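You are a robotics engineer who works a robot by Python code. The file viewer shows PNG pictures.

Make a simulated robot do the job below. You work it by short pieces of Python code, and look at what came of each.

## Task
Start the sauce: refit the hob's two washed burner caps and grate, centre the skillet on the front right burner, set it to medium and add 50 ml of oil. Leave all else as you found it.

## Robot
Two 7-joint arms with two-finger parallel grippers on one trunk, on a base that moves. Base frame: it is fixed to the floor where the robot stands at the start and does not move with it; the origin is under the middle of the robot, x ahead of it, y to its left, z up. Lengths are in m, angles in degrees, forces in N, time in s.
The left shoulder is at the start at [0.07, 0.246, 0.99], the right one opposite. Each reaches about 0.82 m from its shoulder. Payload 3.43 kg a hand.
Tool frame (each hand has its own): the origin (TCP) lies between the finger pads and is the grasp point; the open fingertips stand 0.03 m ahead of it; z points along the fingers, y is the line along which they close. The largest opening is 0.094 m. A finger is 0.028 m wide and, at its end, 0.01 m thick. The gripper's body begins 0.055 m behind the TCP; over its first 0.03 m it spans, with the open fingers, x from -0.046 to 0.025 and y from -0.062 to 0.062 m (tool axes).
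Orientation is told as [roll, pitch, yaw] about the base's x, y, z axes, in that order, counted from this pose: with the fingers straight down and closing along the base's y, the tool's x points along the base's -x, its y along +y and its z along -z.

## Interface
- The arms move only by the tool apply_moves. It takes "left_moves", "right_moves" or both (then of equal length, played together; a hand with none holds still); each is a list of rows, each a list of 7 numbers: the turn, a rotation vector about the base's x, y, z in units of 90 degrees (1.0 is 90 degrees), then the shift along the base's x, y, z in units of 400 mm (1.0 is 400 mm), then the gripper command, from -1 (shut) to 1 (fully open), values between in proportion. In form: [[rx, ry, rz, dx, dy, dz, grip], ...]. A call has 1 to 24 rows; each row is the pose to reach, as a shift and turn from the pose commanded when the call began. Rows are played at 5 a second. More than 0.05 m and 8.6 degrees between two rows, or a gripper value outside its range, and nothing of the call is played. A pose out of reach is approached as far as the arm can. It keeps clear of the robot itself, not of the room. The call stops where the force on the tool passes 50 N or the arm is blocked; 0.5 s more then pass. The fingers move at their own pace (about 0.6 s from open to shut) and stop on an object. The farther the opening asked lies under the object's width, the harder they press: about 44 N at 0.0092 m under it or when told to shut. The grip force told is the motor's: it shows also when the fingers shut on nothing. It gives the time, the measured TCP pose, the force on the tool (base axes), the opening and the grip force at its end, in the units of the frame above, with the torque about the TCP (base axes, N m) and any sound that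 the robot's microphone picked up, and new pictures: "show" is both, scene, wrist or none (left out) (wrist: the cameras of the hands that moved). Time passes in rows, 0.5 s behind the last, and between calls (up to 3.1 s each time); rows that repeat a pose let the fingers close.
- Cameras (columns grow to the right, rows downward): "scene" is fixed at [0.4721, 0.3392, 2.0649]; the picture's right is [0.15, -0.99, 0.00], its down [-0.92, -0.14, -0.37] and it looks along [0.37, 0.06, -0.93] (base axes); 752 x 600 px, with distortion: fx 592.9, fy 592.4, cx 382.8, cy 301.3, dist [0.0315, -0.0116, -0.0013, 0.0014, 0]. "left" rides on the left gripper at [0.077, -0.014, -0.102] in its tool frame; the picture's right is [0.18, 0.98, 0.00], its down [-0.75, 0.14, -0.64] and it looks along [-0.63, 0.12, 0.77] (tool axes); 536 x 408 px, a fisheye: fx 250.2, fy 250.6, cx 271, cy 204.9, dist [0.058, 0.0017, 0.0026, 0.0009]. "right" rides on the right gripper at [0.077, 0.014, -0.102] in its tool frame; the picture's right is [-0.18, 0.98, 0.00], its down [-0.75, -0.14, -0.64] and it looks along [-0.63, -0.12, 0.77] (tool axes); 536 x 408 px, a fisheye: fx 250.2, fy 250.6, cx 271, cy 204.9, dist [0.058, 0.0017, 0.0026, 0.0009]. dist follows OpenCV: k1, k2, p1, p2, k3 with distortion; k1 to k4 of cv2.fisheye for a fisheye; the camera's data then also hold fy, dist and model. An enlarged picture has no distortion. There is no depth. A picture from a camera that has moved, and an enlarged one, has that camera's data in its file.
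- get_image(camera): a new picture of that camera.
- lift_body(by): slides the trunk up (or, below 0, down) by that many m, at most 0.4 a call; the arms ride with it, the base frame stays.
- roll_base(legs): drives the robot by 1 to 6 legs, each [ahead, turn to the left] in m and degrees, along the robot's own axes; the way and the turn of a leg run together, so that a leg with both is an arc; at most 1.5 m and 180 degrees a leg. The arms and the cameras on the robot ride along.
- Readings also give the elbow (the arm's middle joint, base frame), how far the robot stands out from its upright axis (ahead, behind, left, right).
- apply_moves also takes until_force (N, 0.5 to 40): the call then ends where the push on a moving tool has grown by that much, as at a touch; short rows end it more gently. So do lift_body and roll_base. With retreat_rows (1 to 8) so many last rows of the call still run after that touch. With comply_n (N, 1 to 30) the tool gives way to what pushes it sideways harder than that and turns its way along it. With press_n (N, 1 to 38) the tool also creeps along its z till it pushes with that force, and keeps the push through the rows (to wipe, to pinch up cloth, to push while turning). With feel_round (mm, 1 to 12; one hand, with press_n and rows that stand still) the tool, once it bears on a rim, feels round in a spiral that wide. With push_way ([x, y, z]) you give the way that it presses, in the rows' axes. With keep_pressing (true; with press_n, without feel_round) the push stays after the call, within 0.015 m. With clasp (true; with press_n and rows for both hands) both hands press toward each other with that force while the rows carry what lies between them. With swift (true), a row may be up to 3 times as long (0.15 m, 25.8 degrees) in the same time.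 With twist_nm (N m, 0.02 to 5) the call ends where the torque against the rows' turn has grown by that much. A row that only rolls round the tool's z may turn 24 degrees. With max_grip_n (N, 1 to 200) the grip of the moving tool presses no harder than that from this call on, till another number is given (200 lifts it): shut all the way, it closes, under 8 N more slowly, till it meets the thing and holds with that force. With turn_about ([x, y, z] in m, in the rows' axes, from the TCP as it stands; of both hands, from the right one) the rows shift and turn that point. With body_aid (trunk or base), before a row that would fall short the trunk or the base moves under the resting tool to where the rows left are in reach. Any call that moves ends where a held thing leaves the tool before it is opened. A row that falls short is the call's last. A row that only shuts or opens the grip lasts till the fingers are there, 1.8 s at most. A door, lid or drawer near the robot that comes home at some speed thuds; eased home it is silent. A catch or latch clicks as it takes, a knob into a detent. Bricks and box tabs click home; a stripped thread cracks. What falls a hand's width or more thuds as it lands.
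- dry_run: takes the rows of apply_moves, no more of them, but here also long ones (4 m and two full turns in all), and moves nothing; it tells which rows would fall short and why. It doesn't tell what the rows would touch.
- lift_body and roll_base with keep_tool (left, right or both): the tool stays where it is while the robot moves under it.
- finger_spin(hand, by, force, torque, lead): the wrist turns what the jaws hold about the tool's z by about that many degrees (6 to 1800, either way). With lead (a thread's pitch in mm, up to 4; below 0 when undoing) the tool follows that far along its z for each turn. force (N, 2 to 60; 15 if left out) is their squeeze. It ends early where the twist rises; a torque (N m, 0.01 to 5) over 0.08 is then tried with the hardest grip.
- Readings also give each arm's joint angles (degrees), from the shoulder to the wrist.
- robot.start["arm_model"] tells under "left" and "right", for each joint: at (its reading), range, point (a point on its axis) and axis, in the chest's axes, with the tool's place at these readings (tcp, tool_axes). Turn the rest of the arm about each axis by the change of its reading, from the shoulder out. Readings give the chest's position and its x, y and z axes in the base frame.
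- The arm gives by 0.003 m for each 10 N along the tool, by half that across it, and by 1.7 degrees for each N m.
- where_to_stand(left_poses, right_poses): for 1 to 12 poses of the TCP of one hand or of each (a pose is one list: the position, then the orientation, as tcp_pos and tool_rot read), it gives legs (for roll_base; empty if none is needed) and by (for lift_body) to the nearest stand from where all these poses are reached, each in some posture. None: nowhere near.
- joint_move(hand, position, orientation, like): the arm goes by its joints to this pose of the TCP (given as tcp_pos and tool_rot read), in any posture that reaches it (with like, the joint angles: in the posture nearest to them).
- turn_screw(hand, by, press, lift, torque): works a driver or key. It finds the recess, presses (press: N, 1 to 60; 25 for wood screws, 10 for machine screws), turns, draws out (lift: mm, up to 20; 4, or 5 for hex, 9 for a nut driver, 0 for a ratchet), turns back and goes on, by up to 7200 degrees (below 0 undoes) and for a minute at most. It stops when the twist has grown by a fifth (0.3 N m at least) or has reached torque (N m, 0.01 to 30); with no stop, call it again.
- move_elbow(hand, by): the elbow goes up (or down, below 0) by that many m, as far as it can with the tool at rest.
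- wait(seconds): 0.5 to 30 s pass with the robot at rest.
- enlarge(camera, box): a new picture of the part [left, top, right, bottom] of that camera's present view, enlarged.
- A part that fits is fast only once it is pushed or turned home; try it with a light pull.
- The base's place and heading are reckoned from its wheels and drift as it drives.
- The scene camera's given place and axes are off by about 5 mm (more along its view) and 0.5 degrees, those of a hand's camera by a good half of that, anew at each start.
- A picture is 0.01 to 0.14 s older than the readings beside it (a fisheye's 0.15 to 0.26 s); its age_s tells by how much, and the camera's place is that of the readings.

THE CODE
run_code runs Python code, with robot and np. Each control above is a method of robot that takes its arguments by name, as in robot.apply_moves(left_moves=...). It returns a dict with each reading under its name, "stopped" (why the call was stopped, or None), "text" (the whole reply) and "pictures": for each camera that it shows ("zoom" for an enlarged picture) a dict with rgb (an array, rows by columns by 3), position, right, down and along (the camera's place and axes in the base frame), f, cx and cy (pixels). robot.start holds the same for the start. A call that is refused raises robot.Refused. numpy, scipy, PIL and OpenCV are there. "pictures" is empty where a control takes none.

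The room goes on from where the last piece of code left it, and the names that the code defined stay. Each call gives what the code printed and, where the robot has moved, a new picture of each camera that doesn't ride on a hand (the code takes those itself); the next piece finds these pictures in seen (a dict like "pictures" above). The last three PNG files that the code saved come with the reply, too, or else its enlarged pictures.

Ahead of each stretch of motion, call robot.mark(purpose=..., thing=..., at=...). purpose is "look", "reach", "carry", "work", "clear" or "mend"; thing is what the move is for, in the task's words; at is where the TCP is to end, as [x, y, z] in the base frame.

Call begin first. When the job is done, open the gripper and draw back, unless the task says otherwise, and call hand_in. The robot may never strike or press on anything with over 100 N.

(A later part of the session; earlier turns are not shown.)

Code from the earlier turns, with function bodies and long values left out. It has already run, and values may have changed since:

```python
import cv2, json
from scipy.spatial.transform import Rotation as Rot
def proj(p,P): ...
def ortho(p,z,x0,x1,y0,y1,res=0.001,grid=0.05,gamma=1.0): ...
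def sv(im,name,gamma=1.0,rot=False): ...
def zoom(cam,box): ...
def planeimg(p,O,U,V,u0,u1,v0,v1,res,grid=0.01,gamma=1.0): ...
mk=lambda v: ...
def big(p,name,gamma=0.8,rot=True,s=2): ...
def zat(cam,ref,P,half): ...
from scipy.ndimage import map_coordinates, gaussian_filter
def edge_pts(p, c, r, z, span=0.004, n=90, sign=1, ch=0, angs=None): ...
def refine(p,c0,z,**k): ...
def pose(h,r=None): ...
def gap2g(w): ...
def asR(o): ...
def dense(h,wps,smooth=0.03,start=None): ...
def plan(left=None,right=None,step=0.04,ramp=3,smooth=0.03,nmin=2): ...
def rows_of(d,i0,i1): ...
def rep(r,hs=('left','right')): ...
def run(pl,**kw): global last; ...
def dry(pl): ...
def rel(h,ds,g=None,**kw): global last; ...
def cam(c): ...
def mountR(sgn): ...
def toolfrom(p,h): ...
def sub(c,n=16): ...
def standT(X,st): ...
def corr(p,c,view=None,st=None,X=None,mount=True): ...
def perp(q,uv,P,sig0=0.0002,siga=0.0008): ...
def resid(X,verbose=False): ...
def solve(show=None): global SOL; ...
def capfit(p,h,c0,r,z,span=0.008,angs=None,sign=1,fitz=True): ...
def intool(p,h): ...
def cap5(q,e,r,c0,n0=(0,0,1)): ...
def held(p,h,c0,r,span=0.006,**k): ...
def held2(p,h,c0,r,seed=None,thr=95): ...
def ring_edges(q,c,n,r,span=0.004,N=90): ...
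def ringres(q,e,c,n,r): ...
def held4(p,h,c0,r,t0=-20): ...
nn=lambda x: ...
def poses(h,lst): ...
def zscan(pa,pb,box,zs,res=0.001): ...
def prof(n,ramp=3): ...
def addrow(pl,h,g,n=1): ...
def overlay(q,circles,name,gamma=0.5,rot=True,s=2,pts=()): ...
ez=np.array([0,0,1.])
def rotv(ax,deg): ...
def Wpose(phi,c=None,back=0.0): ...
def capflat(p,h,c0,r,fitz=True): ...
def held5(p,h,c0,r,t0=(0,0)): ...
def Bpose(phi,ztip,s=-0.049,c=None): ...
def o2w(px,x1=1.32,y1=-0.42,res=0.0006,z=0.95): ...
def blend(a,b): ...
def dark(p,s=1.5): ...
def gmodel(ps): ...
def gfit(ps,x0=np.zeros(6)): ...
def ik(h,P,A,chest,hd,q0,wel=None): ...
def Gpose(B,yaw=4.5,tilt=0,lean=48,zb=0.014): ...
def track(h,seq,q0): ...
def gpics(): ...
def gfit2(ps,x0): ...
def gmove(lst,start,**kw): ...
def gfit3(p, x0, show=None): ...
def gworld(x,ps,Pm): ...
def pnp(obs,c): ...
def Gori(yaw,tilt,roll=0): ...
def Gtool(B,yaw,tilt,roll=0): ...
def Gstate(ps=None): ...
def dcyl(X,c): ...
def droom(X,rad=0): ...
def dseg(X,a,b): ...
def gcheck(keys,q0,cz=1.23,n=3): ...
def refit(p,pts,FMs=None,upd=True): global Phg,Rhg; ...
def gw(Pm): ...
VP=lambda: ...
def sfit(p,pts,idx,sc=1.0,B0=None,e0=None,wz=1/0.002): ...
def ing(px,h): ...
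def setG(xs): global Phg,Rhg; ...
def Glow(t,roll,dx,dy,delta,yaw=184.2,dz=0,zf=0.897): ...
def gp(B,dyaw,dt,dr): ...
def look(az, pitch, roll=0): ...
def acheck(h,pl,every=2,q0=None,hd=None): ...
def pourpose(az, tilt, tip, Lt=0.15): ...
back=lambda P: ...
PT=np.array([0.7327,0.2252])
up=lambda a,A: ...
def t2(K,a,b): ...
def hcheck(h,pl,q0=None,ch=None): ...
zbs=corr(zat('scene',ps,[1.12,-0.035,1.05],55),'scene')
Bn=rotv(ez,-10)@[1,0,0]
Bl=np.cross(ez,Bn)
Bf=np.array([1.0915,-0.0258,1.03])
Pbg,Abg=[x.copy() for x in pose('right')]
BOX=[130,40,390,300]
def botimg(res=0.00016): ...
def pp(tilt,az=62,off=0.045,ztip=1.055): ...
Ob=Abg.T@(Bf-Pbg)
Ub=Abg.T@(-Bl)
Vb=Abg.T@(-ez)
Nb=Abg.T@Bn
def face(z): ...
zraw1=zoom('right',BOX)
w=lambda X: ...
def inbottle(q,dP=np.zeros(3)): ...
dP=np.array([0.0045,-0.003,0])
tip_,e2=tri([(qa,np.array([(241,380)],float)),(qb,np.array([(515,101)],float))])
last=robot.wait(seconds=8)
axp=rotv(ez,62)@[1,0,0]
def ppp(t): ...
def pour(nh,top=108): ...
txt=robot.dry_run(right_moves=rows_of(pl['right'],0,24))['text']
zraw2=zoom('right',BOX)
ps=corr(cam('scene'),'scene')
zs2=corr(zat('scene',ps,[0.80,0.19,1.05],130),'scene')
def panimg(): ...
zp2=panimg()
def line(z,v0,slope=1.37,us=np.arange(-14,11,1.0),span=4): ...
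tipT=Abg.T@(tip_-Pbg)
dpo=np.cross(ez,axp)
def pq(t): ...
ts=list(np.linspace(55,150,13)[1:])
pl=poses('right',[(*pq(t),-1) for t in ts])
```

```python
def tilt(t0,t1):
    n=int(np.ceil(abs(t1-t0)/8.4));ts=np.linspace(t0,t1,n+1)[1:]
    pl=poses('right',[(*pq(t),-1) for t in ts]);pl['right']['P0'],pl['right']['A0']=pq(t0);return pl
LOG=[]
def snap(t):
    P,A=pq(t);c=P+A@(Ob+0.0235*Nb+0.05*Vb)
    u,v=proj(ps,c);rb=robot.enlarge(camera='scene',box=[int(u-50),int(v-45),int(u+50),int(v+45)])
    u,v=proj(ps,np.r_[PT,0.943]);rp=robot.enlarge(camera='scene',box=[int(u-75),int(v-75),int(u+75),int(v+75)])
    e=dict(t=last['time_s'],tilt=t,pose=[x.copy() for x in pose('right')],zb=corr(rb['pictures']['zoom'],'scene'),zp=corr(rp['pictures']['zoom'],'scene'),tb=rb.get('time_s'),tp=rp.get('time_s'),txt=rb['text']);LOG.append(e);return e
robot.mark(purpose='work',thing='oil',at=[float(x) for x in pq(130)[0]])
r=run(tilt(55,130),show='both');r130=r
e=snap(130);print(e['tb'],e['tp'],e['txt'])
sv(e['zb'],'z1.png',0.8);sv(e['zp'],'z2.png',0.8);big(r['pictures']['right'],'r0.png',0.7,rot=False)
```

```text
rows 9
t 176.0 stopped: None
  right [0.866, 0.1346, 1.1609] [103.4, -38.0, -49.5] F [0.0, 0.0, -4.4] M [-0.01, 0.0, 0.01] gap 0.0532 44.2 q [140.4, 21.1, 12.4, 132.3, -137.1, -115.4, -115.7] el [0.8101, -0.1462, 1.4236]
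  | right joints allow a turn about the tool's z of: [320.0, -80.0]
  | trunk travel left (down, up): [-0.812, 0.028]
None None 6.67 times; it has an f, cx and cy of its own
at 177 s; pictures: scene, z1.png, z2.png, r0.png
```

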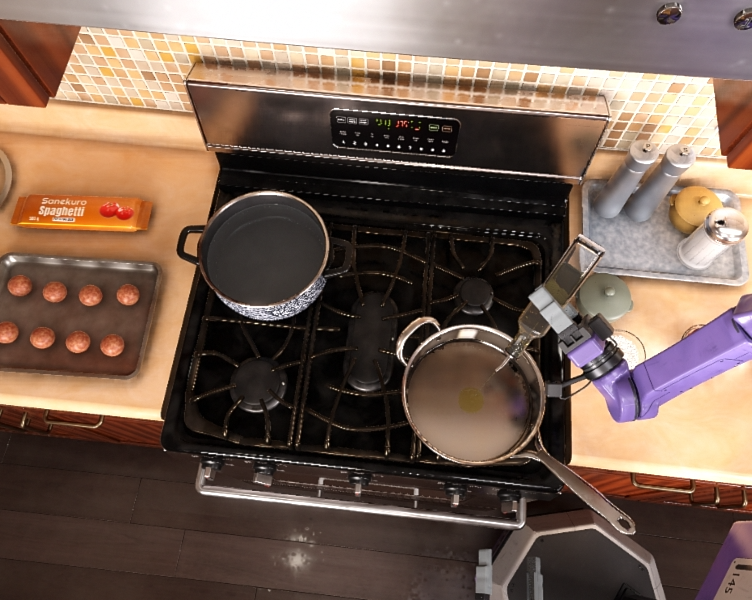

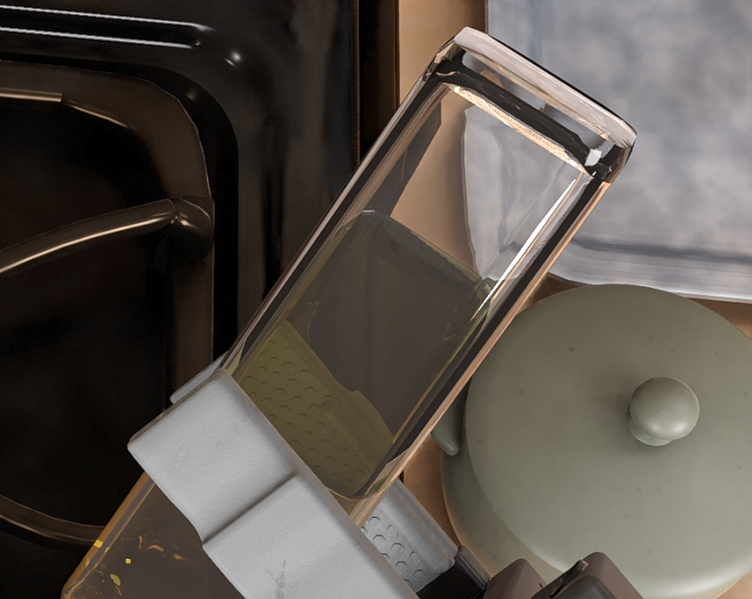

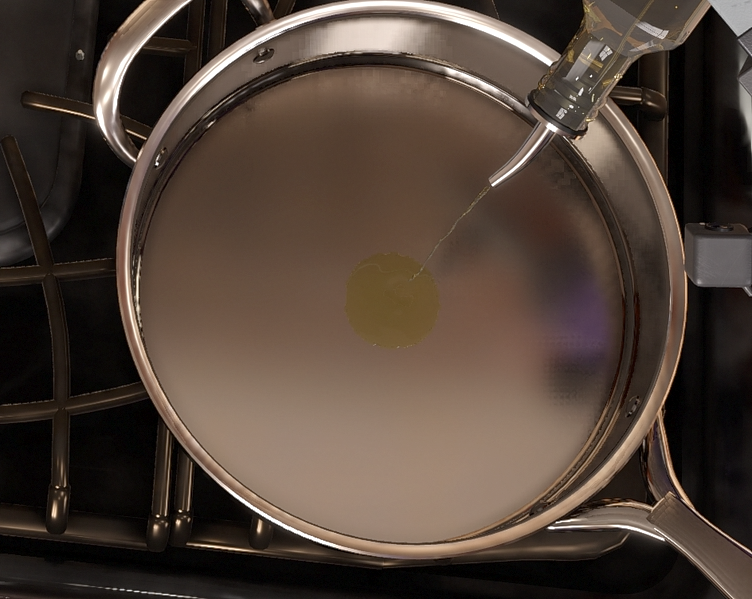

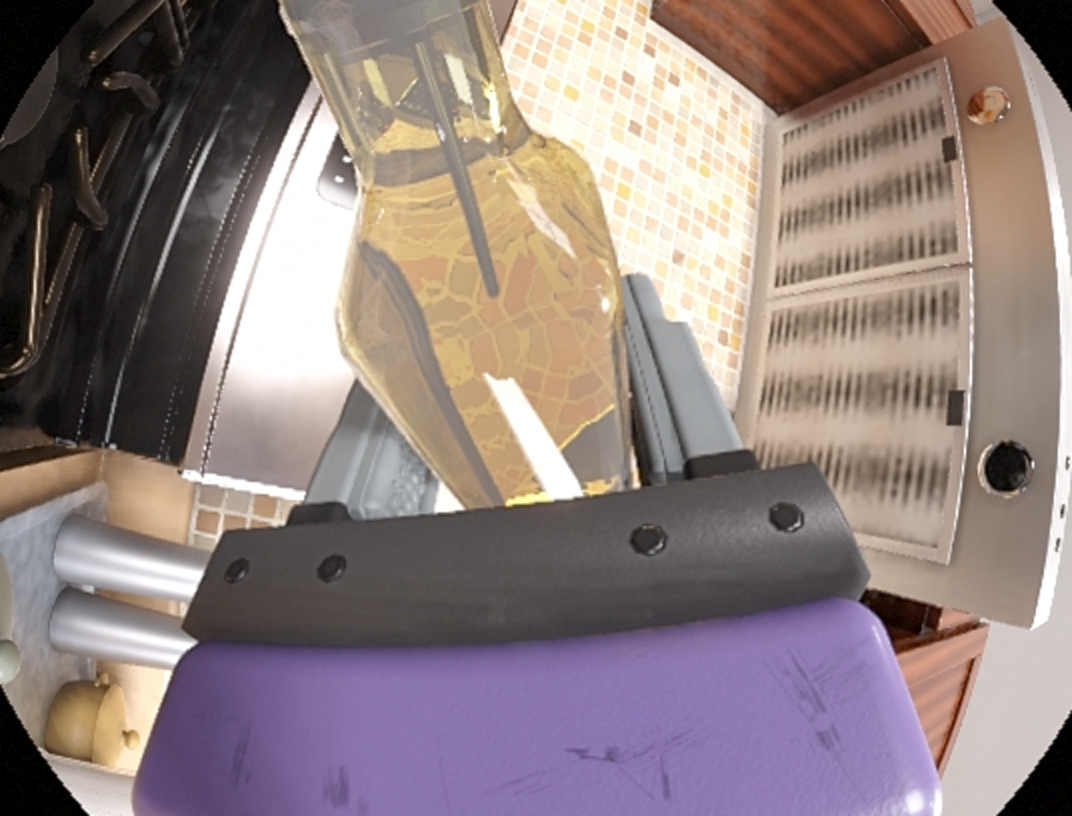

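```python
last=robot.wait(seconds=4);print(last['time_s'],last['right_mean force'])
e=snap(130);e['F']=last['right_mean force'];e['T']=4
def lowface(e):
    P,A=e['pose'];O=P+A@(Ob+0.0235*Nb-0.0205*Ub)-dP
    return planeimg(e['zb'],O,A@Nb,A@Vb,-0.04,0.04,-0.0,0.135,0.0002,gamma=0.7)
def puddle(e):
    o=ortho(e['zp'],0.944,PT[0]-0.125,PT[0]+0.125,PT[1]-0.125,PT[1]+0.125,0.0005,0).astype(float)
    s=gaussian_filter((o[...,1]-o[...,2])/(o[...,1]+5),1.5);a=np.radians(np.linspace(-170,60,80));rs=np.arange(0,0.116,0.00025)
    pr=np.median([map_coordinates(s,[250-rs*np.cos(t+np.pi*0.9)/0.0005,250-rs*np.sin(t+np.pi*0.9)/0.0005],order=1) for t in a],axis=0)
    r=rs[np.argmin(np.gradient(gaussian_filter(pr,3)))];return r,np.pi*r*r*1e4
sv(np.hstack([lowface(x) for x in LOG]),'z1.png');sv(e['zp'],'z2.png',0.8)
print([(x['t'],)+puddle(x) for x in LOG])
```

```text
184.2 [0.05, 0.12, -4.38]
[(176.0, np.float64(0.02), np.float64(12.566370614359174)), (184.2, np.float64(0.0525), np.float64(86.59014751456867))]
at 185 s; pictures: scene, z1.png, z2.png
```

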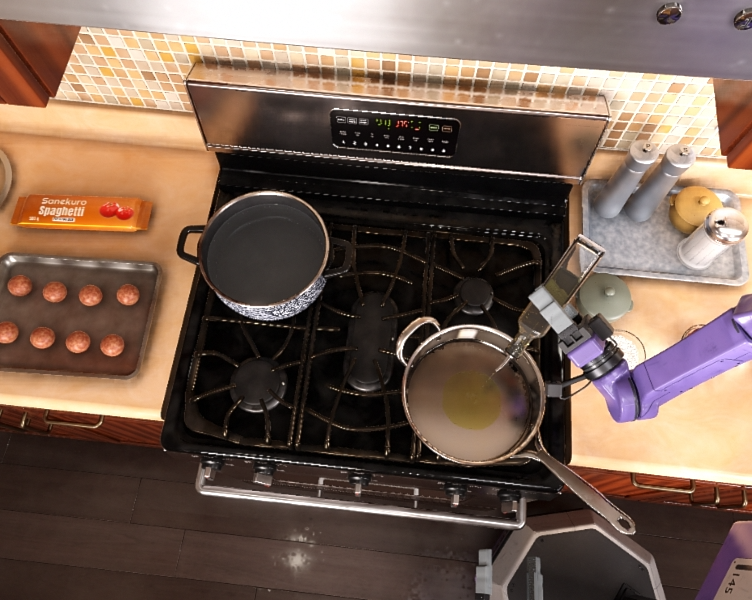

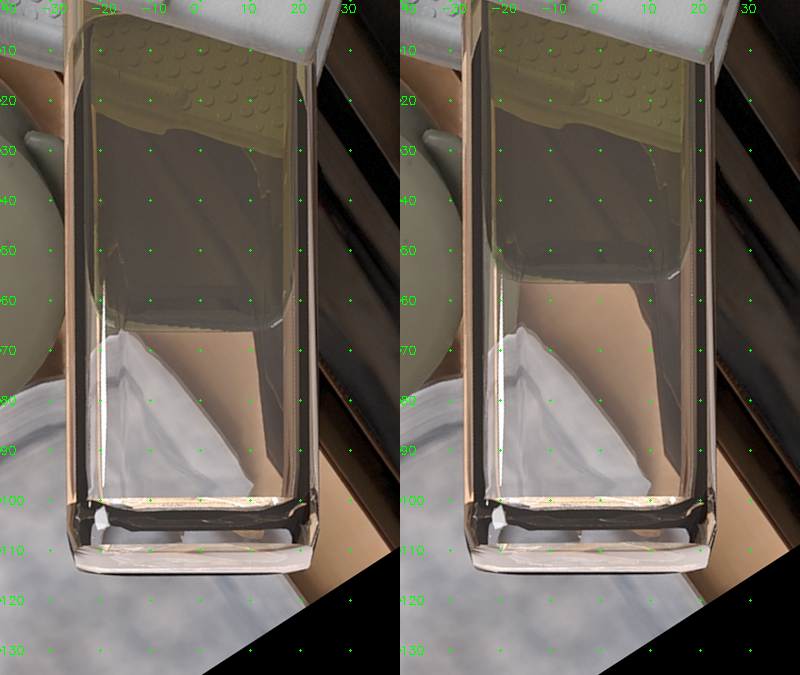

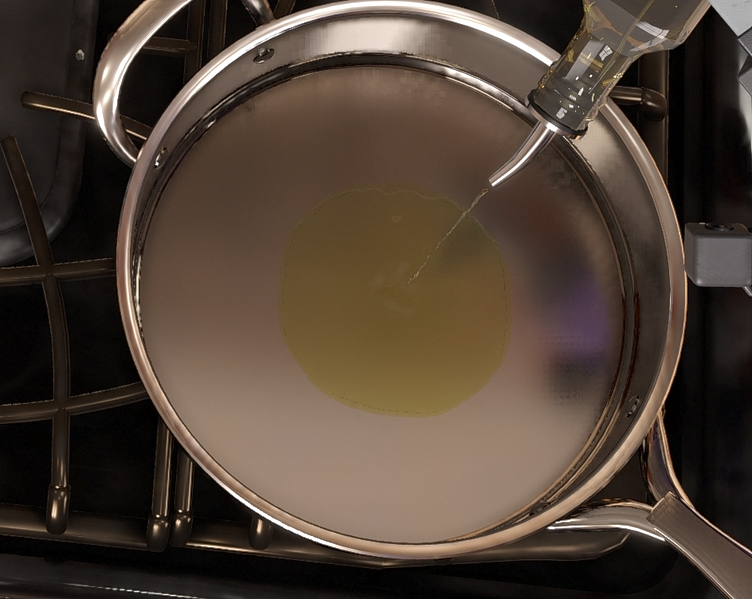

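```python
def lowline(e,pred,w=4):
    im=lowface(e).astype(float)[...,0];pr=np.median(im[:,160:230],axis=1);g=np.gradient(gaussian_filter(pr,1.5))
    i0,i1=int((pred-w)*5),int((pred+w)*5);i=i0+g[i0:i1].argmax();return i/5.
tstop=199.3
try:
    last=robot.wait(seconds=6);print(last['time_s'],last['right_mean force'])
    e=snap(130);e['F']=last['right_mean force'];e['T']=6
    tt=e['t']+0.4;pred=181.2*np.exp(-(tt-184.6)/155.6)-124.6
    v=lowline(e,pred);tau=(tt-184.6)/np.log(181.2/(v+124.6))
    tstop=float(np.clip(tt+tau*np.log((v+124.6)/164.9),197.8,200.8));print('line',v,'pred',pred,'tau',tau,'tstop',tstop)
    last=robot.wait(seconds=1.0);print(last['time_s'],last['right_mean force'])
    rem=tstop-last['time_s']-0.5
    if rem>=0.4:
        last=robot.wait(seconds=float(max(0.5,rem)));print(last['time_s'],last['right_mean force'])
finally:
    r=run(tilt(130,55))
zraw3=zoom('right',BOX)
sv(np.hstack([face(zraw1),face(zraw3)]),'o.png',0.7)
sv(np.hstack([lowface(x) for x in LOG]),'z1.png')
e=snap(55);sv(e['zp'],'z2.png',0.8)
print([(x['t'],)+puddle(x) for x in LOG])
```

```text
194.3 [-0.14, -0.02, -4.3]
line 47.2 pred 45.21190238253061 tau 189.59878323509062 tstop 200.8
196.1 [-0.13, 0.06, -3.99]
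200.5 [0.06, 0.0, -3.97]
rows 9
t 202.9 stopped: None
  right [0.9074, 0.1342, 1.1003] [78.1, 33.4, -48.8] F [-0.3, -0.2, -4.6] M [0.05, 0.07, 0.01] gap 0.0532 44.3 q [136.6, 45.3, 18.4, 128.9, -151.2, -86.0, -77.3] el [0.8853, -0.2243, 1.3656]
  | right joints allow a turn about the tool's z of: [290.0, -140.0]
  | trunk travel left (down, up): [-0.812, 0.028]
[(176.0, np.float64(0.02), np.float64(12.566370614359174)), (184.2, np.float64(0.0525), np.float64(86.59014751456867)), (194.3, np.float64(0.075), np.float64(176.71458676442586)), (202.9, np.float64(0.08775000000000001), np.float64(241.90459782182262))]
at 203 s; pictures: scene, o.png, z1.png, z2.png
```

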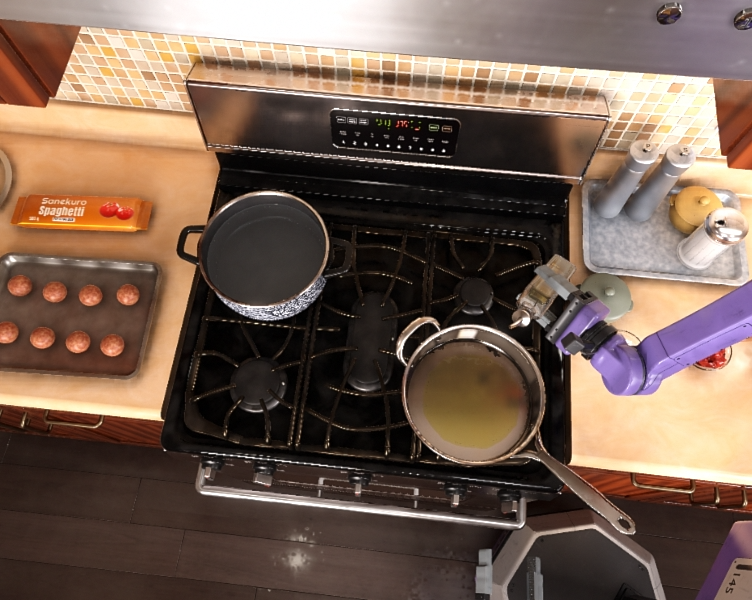

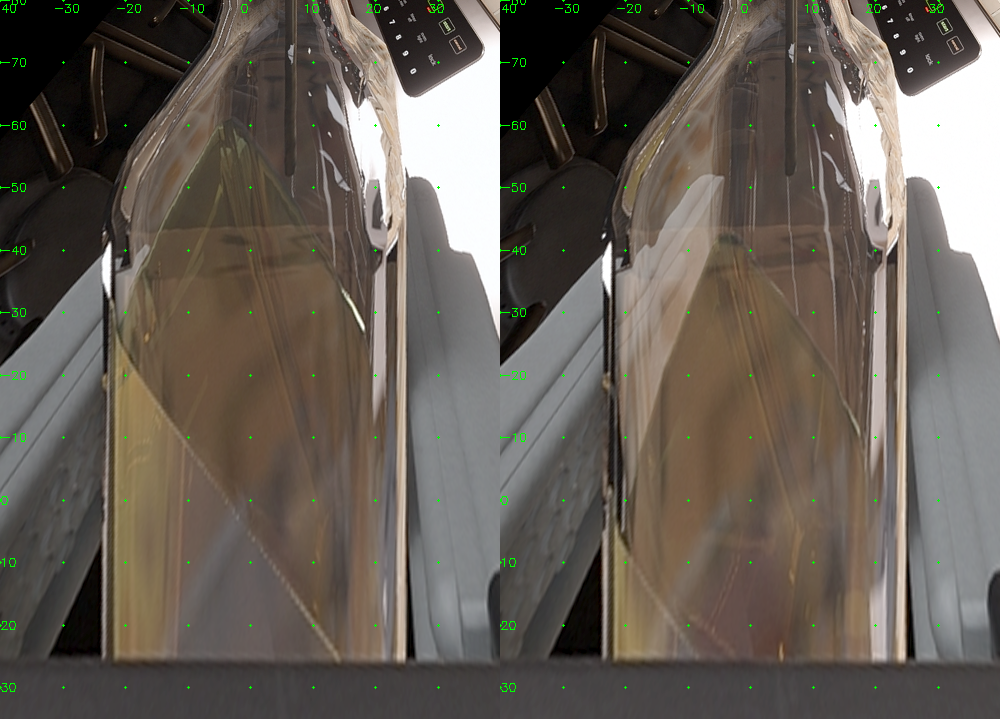

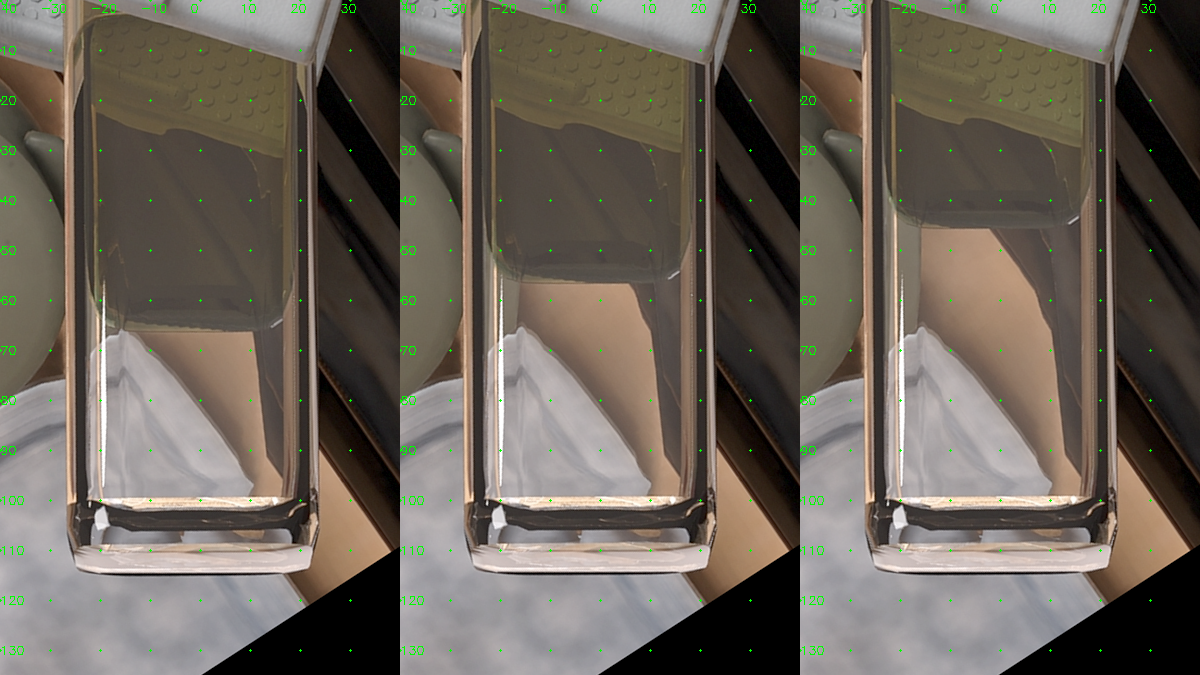

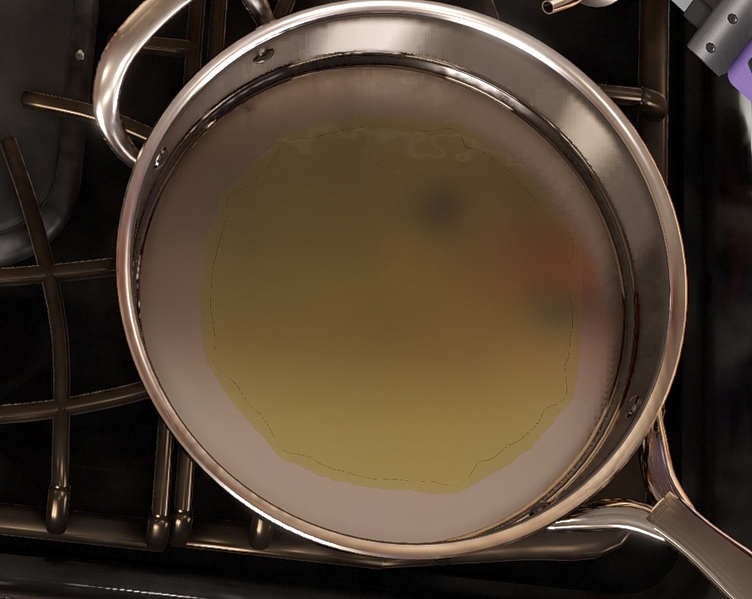

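```python
robot.mark(purpose='look',thing='oil bottle (weighing it after the pour)',at=[float(x) for x in pose('right')[0]])
last=robot.wait(seconds=8);print(last['time_s'],last['left_mean force'],last['right_mean force'])
zraw4=zoom('right',BOX)
us=np.arange(-16,-8,1.0)
print(line(zraw1,6,1.42,us),line(zraw4,36,1.42,us))
sv(np.hstack([face(zraw1),face(zraw4)]),'o.png',0.7)
e=snap(55);sv(e['zp'],'z2.png',0.8);print(puddle(e))
P,A=pose('right')
wr=[([1.01,0.115,1.135],pp(15,38)[1],-1),(Pbg+[-0.022,0.035,0.105],rotv(ez,12)@Abg,-1),(Pbg+[-0.002,0.002,0.04],Abg,-1),(Pbg+[0,0,0.008],Abg,-1)]
plb=plan(right=wr,step=0.042,ramp=3,smooth=0.02);dry(plb)
```

```text
210.9 [0.15, 0.03, -0.01] [0.03, -0.01, -4.04]
(np.float64(5.800000000000001), np.float64(30.73610043339434)) (np.float64(37.35), np.float64(14.977671662630655))
(np.float64(0.08750000000000001), np.float64(240.52818754046856))
rows 18 every row is in reach
at 211 s; pictures: scene, o.png, z2.png
```

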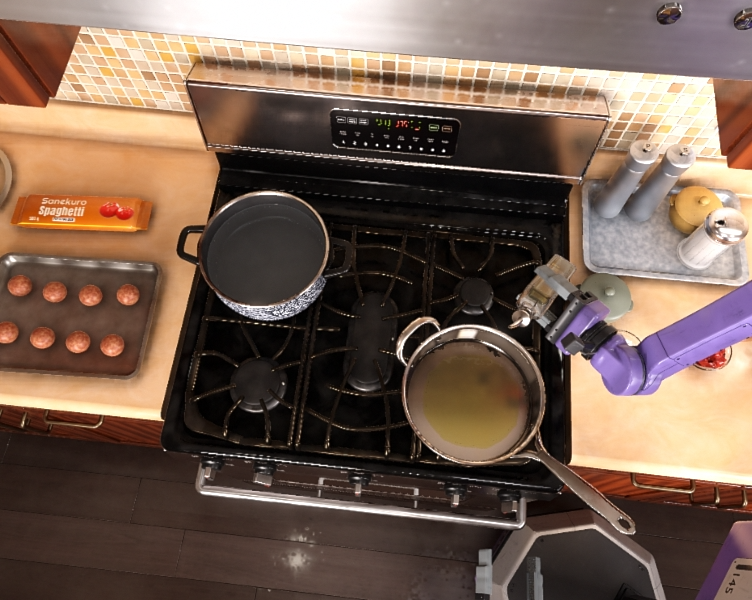

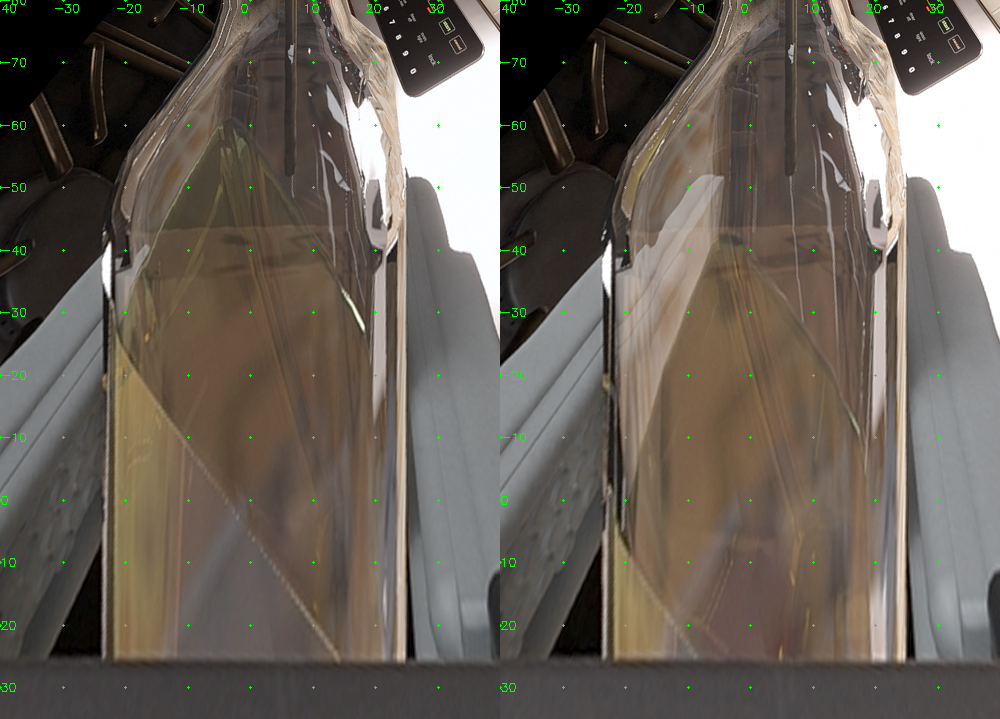

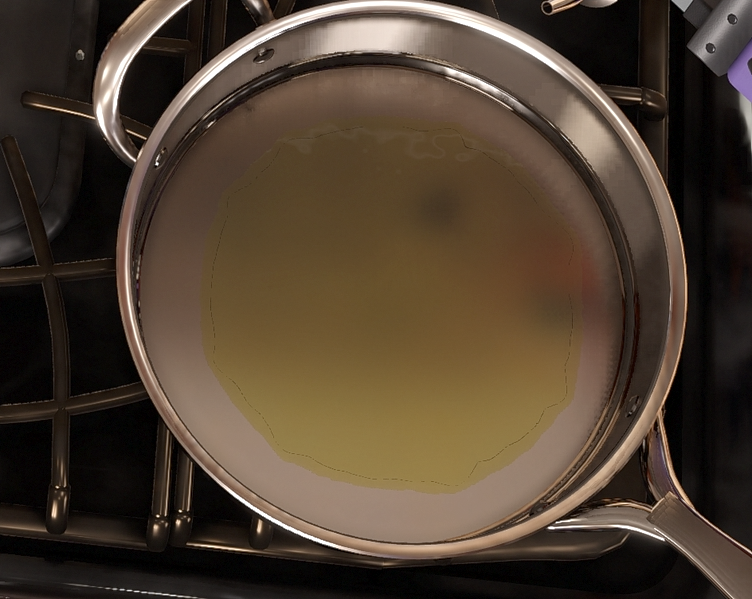

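```python
robot.mark(purpose='carry',thing='oil bottle',at=[float(x) for x in Pbg])
r=run(plb)
P,A=pose('right');print(P-Pbg,np.degrees(Rot.from_matrix(A@Abg.T).as_rotvec()))
if not r['stopped']:
    d=Pbg-P+[0,0,-0.002]
    r=run(poses('right',[(P+np.r_[d[:2],d[2]*f],Abg,-1) for f in (0.4,0.7,0.88,1.0)]),until_force=3.5)
    P,A=pose('right');print(P-Pbg)
qR=corr(cam('right'),'right');big(qR,'r0.png',1.0,rot=False)
```

```text
rows 18
t 215.6 stopped: None
  right [1.1086, -0.0296, 1.0382] [0.0, 73.5, 169.8] F [0.1, 0.4, -3.8] M [0.0, -0.01, 0.0] gap 0.0532 44.0 q [122.6, 61.9, 25.8, 104.8, -114.6, -111.3, -14.7] el [0.918, -0.2685, 1.2909]
  | right joints allow a turn about the tool's z of: [190.0, -160.0]
  | trunk travel left (down, up): [-0.812, 0.028]
[-0.0012  0.0001  0.0083] [-0.11   -0.2849  0.0084]
rows 4
t 217.1 stopped: stopped in row 4 (right hand): the force on the tool changed by as much as was asked; the commanded pose now lies on the row's line, as far along as the tool got
  right [1.1098, -0.0296, 1.0307] [0.2, 73.0, 170.0] F [0.0, 0.0, -3.1] M [0.02, -0.07, -0.01] gap 0.0532 43.9 q [121.6, 61.2, 25.6, 103.9, -114.8, -109.8, -14.6] el [0.9186, -0.2639, 1.29]
  | right joints allow a turn about the tool's z of: [190.0, -170.0]
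  | trunk travel left (down, up): [-0.812, 0.028]
  | stopped in row 4 (right hand): the force on the tool changed by as much as was asked; the commanded pose now lies on the row's line, as far along as the tool got
[0.     0.0001 0.0008]
at 217 s; pictures: scene, r0.png
```

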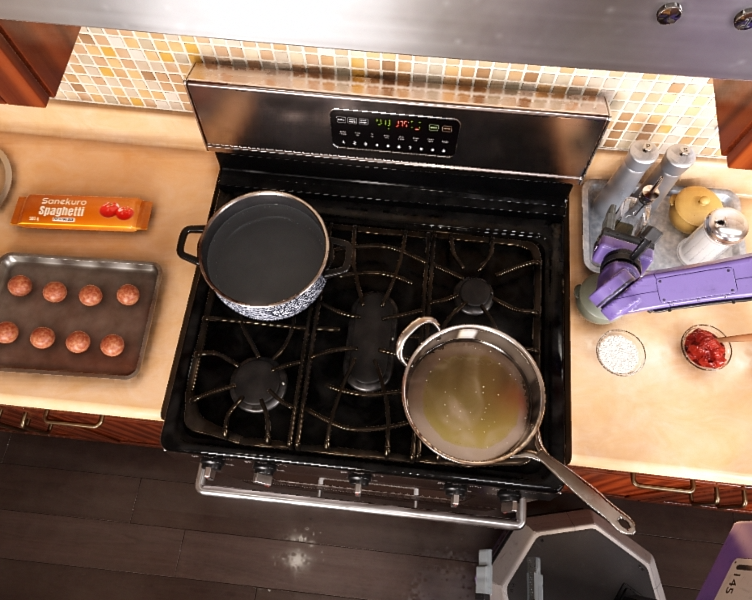

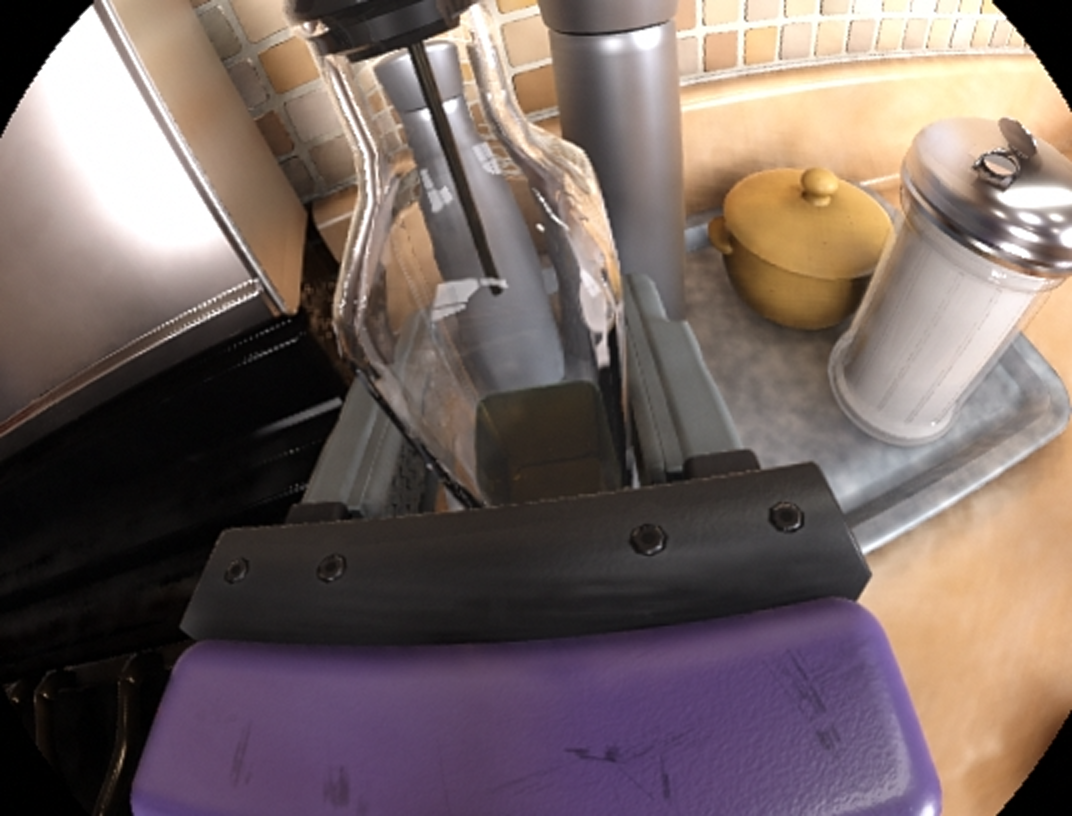

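```python
P,A=pose('right');Pe=np.array([0.975,-0.012,1.10])
robot.mark(purpose='clear',thing='oil bottle',at=[float(x) for x in Pe])
pl=plan(right=[(P-0.065*Bn+[0,0,0.02],A,1),(Pe,look(-9,26),1)],step=0.032,ramp=2,smooth=0.015);d=pl['right']
lst=[(P+[0,0,-0.001],A,gap2g(0.075)),(P+[0,0,-0.001],A,gap2g(0.085))]+[(d['P'][i],d['A'][i],1) for i in range(len(d['P']))]
r=run(poses('right',lst))
ps=corr(cam('scene'),'scene')
zbe=corr(zat('scene',ps,[1.12,-0.035,1.05],55),'scene')
sv(np.hstack([planeimg(x,Bf+[-0.0045,0.003,0],-Bl,-ez,-0.04,0.04,-0.06,0.12,0.0002) for x in (zbs,zbe)]),'o.png')
zall=corr(zat('scene',ps,[0.82,0.2,0.95],150),'scene');sv(zall,'z1.png',0.7)
qL=corr(cam('left'),'left');big(qL,'l0.png',0.7,rot=False)
```

```text
rows 9
t 220.4 stopped: None
  right [0.9766, -0.0103, 1.0991] [-0.2, 64.3, 170.7] F [-0.6, 0.0, -0.4] M [0.04, 0.0, 0.02] gap 0.094 0.1 q [134.3, 58.8, 31.4, 124.8, -83.7, -132.3, -1.0] el [0.9109, -0.2655, 1.3309]
  | right joints allow a turn about the tool's z of: [170.0, -170.0]
  | trunk travel left (down, up): [-0.812, 0.028]
at 220 s; pictures: scene, o.png, z1.png, l0.png
```

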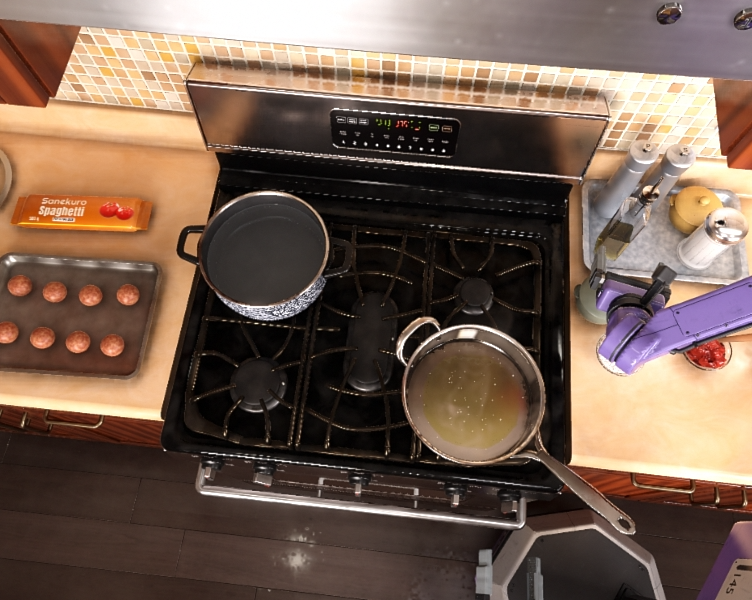

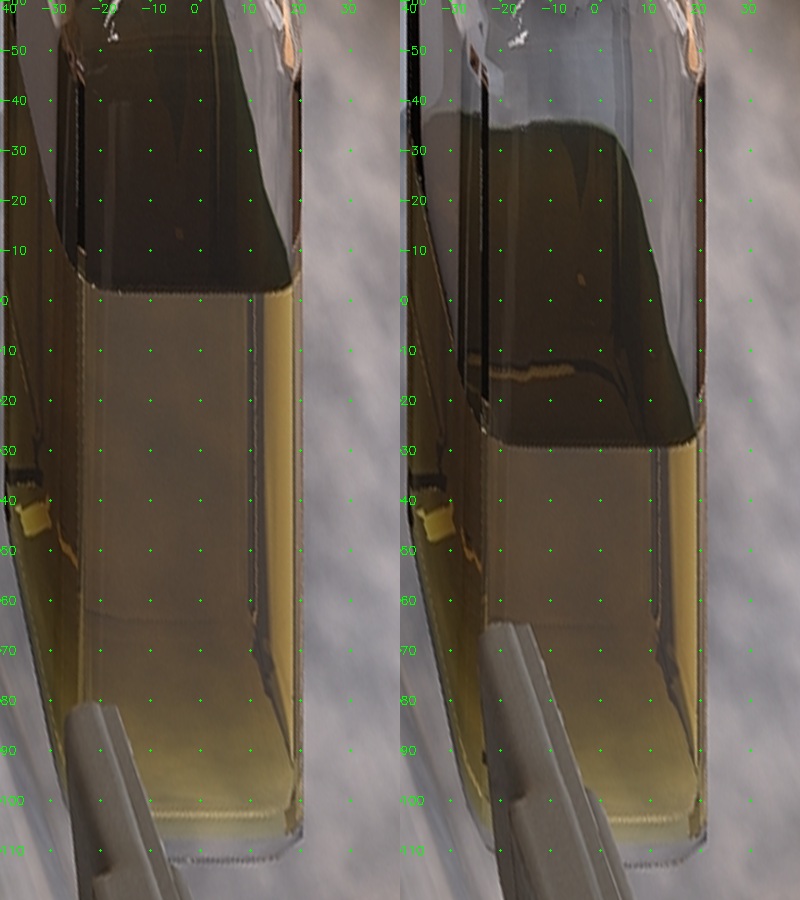

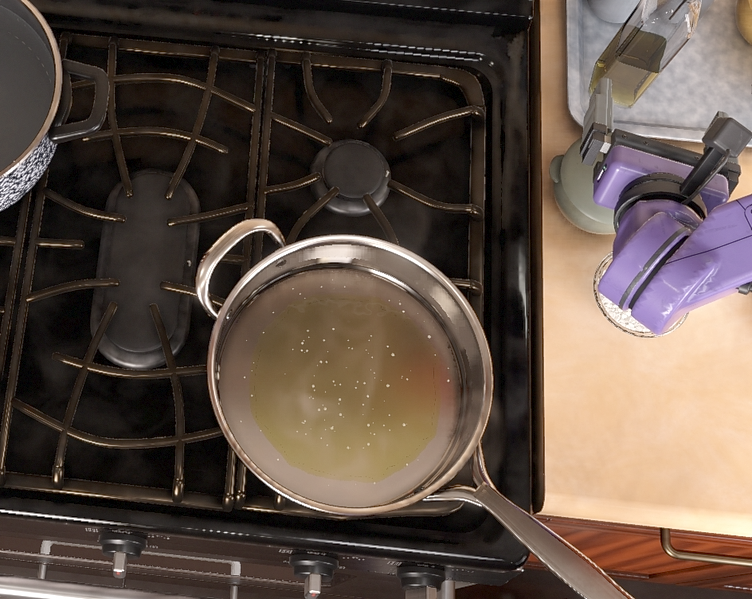

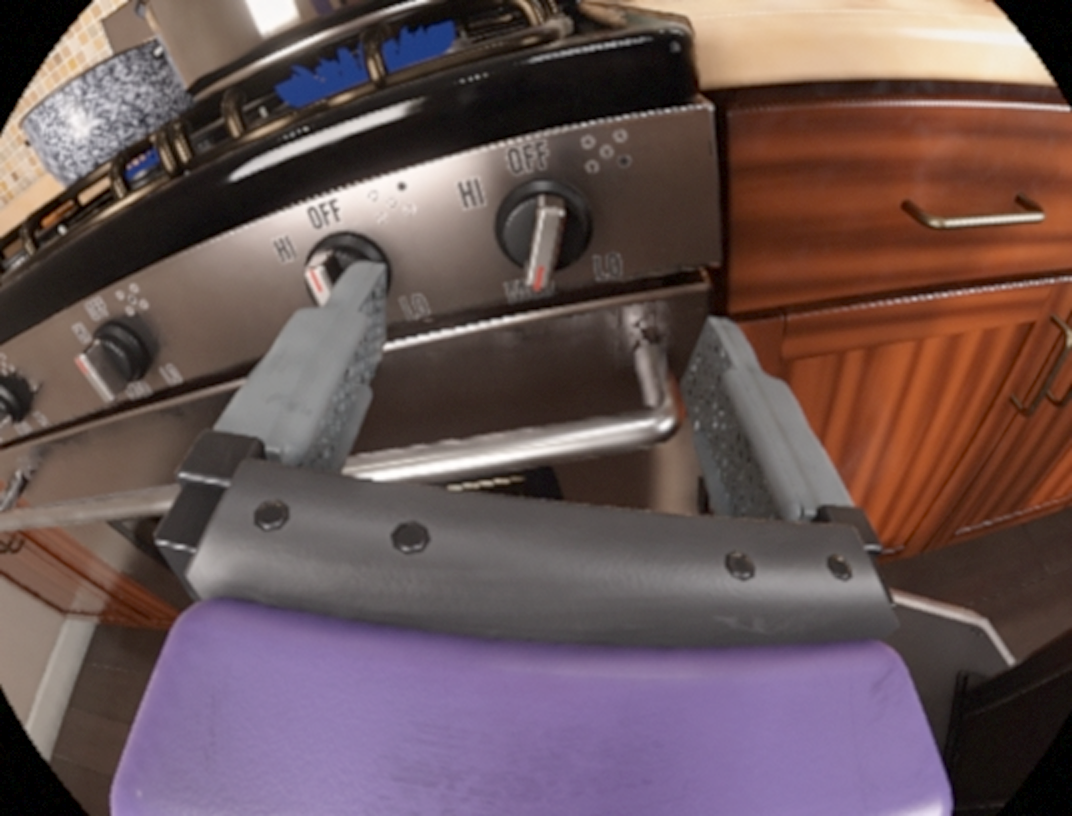

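```python
a=robot.start['pictures']['scene']['rgb'];b=cam('scene')['rgb']
sv(cv2.resize(np.dstack([a[...,1],b[...,1],b[...,1]]),None,fx=2,fy=2),'b.png',0.7)
big(cam('right'),'r0.png',0.9,rot=False)
```

```text
at 220 s; pictures: b.png, r0.png
```

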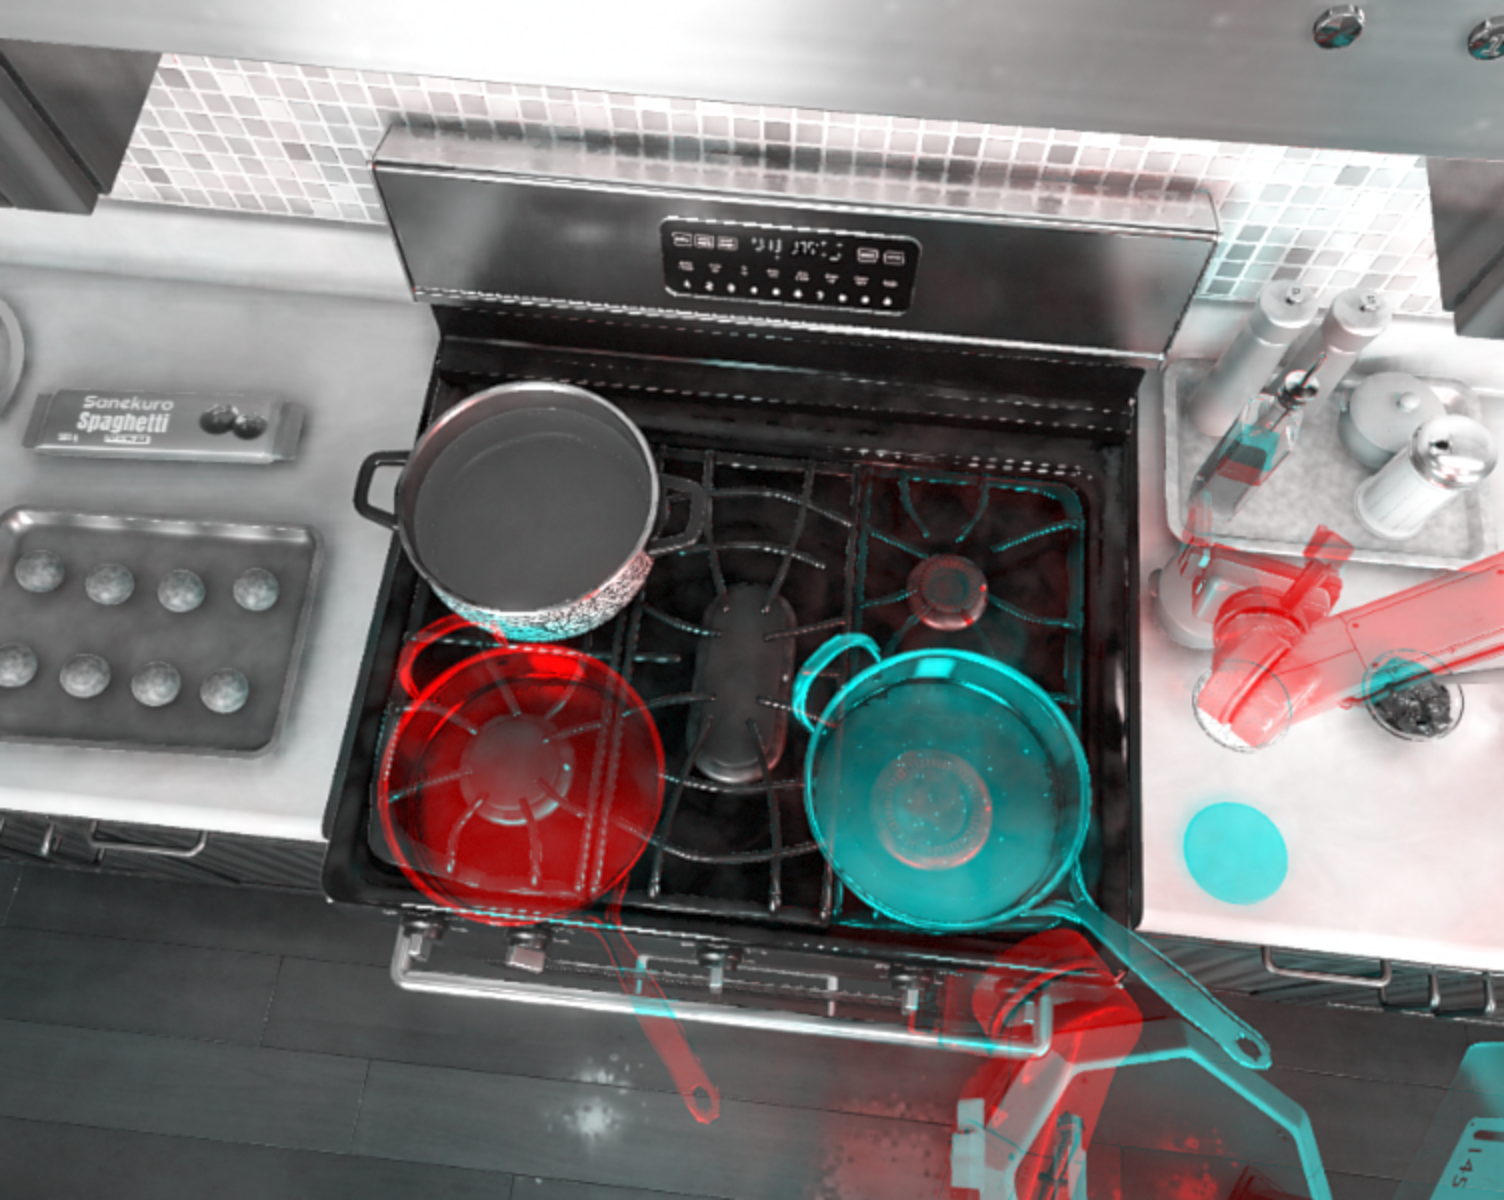

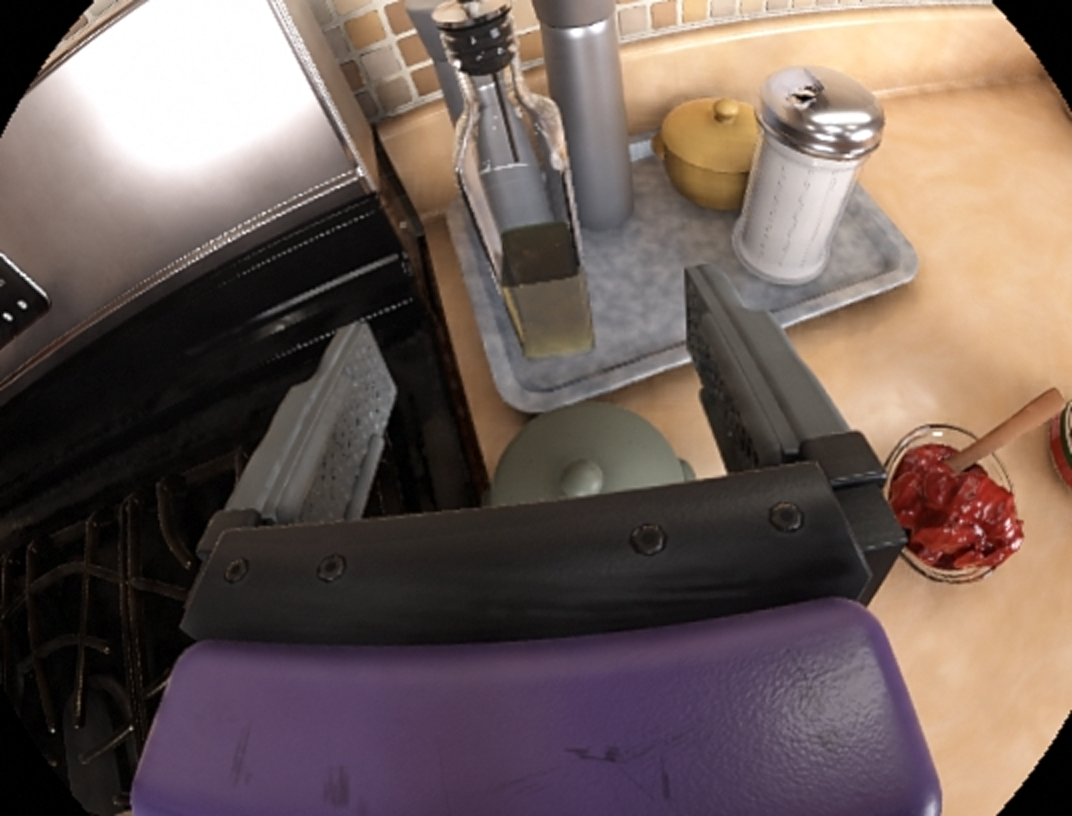

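Request:
hand_in()

```text
Handed in.
```

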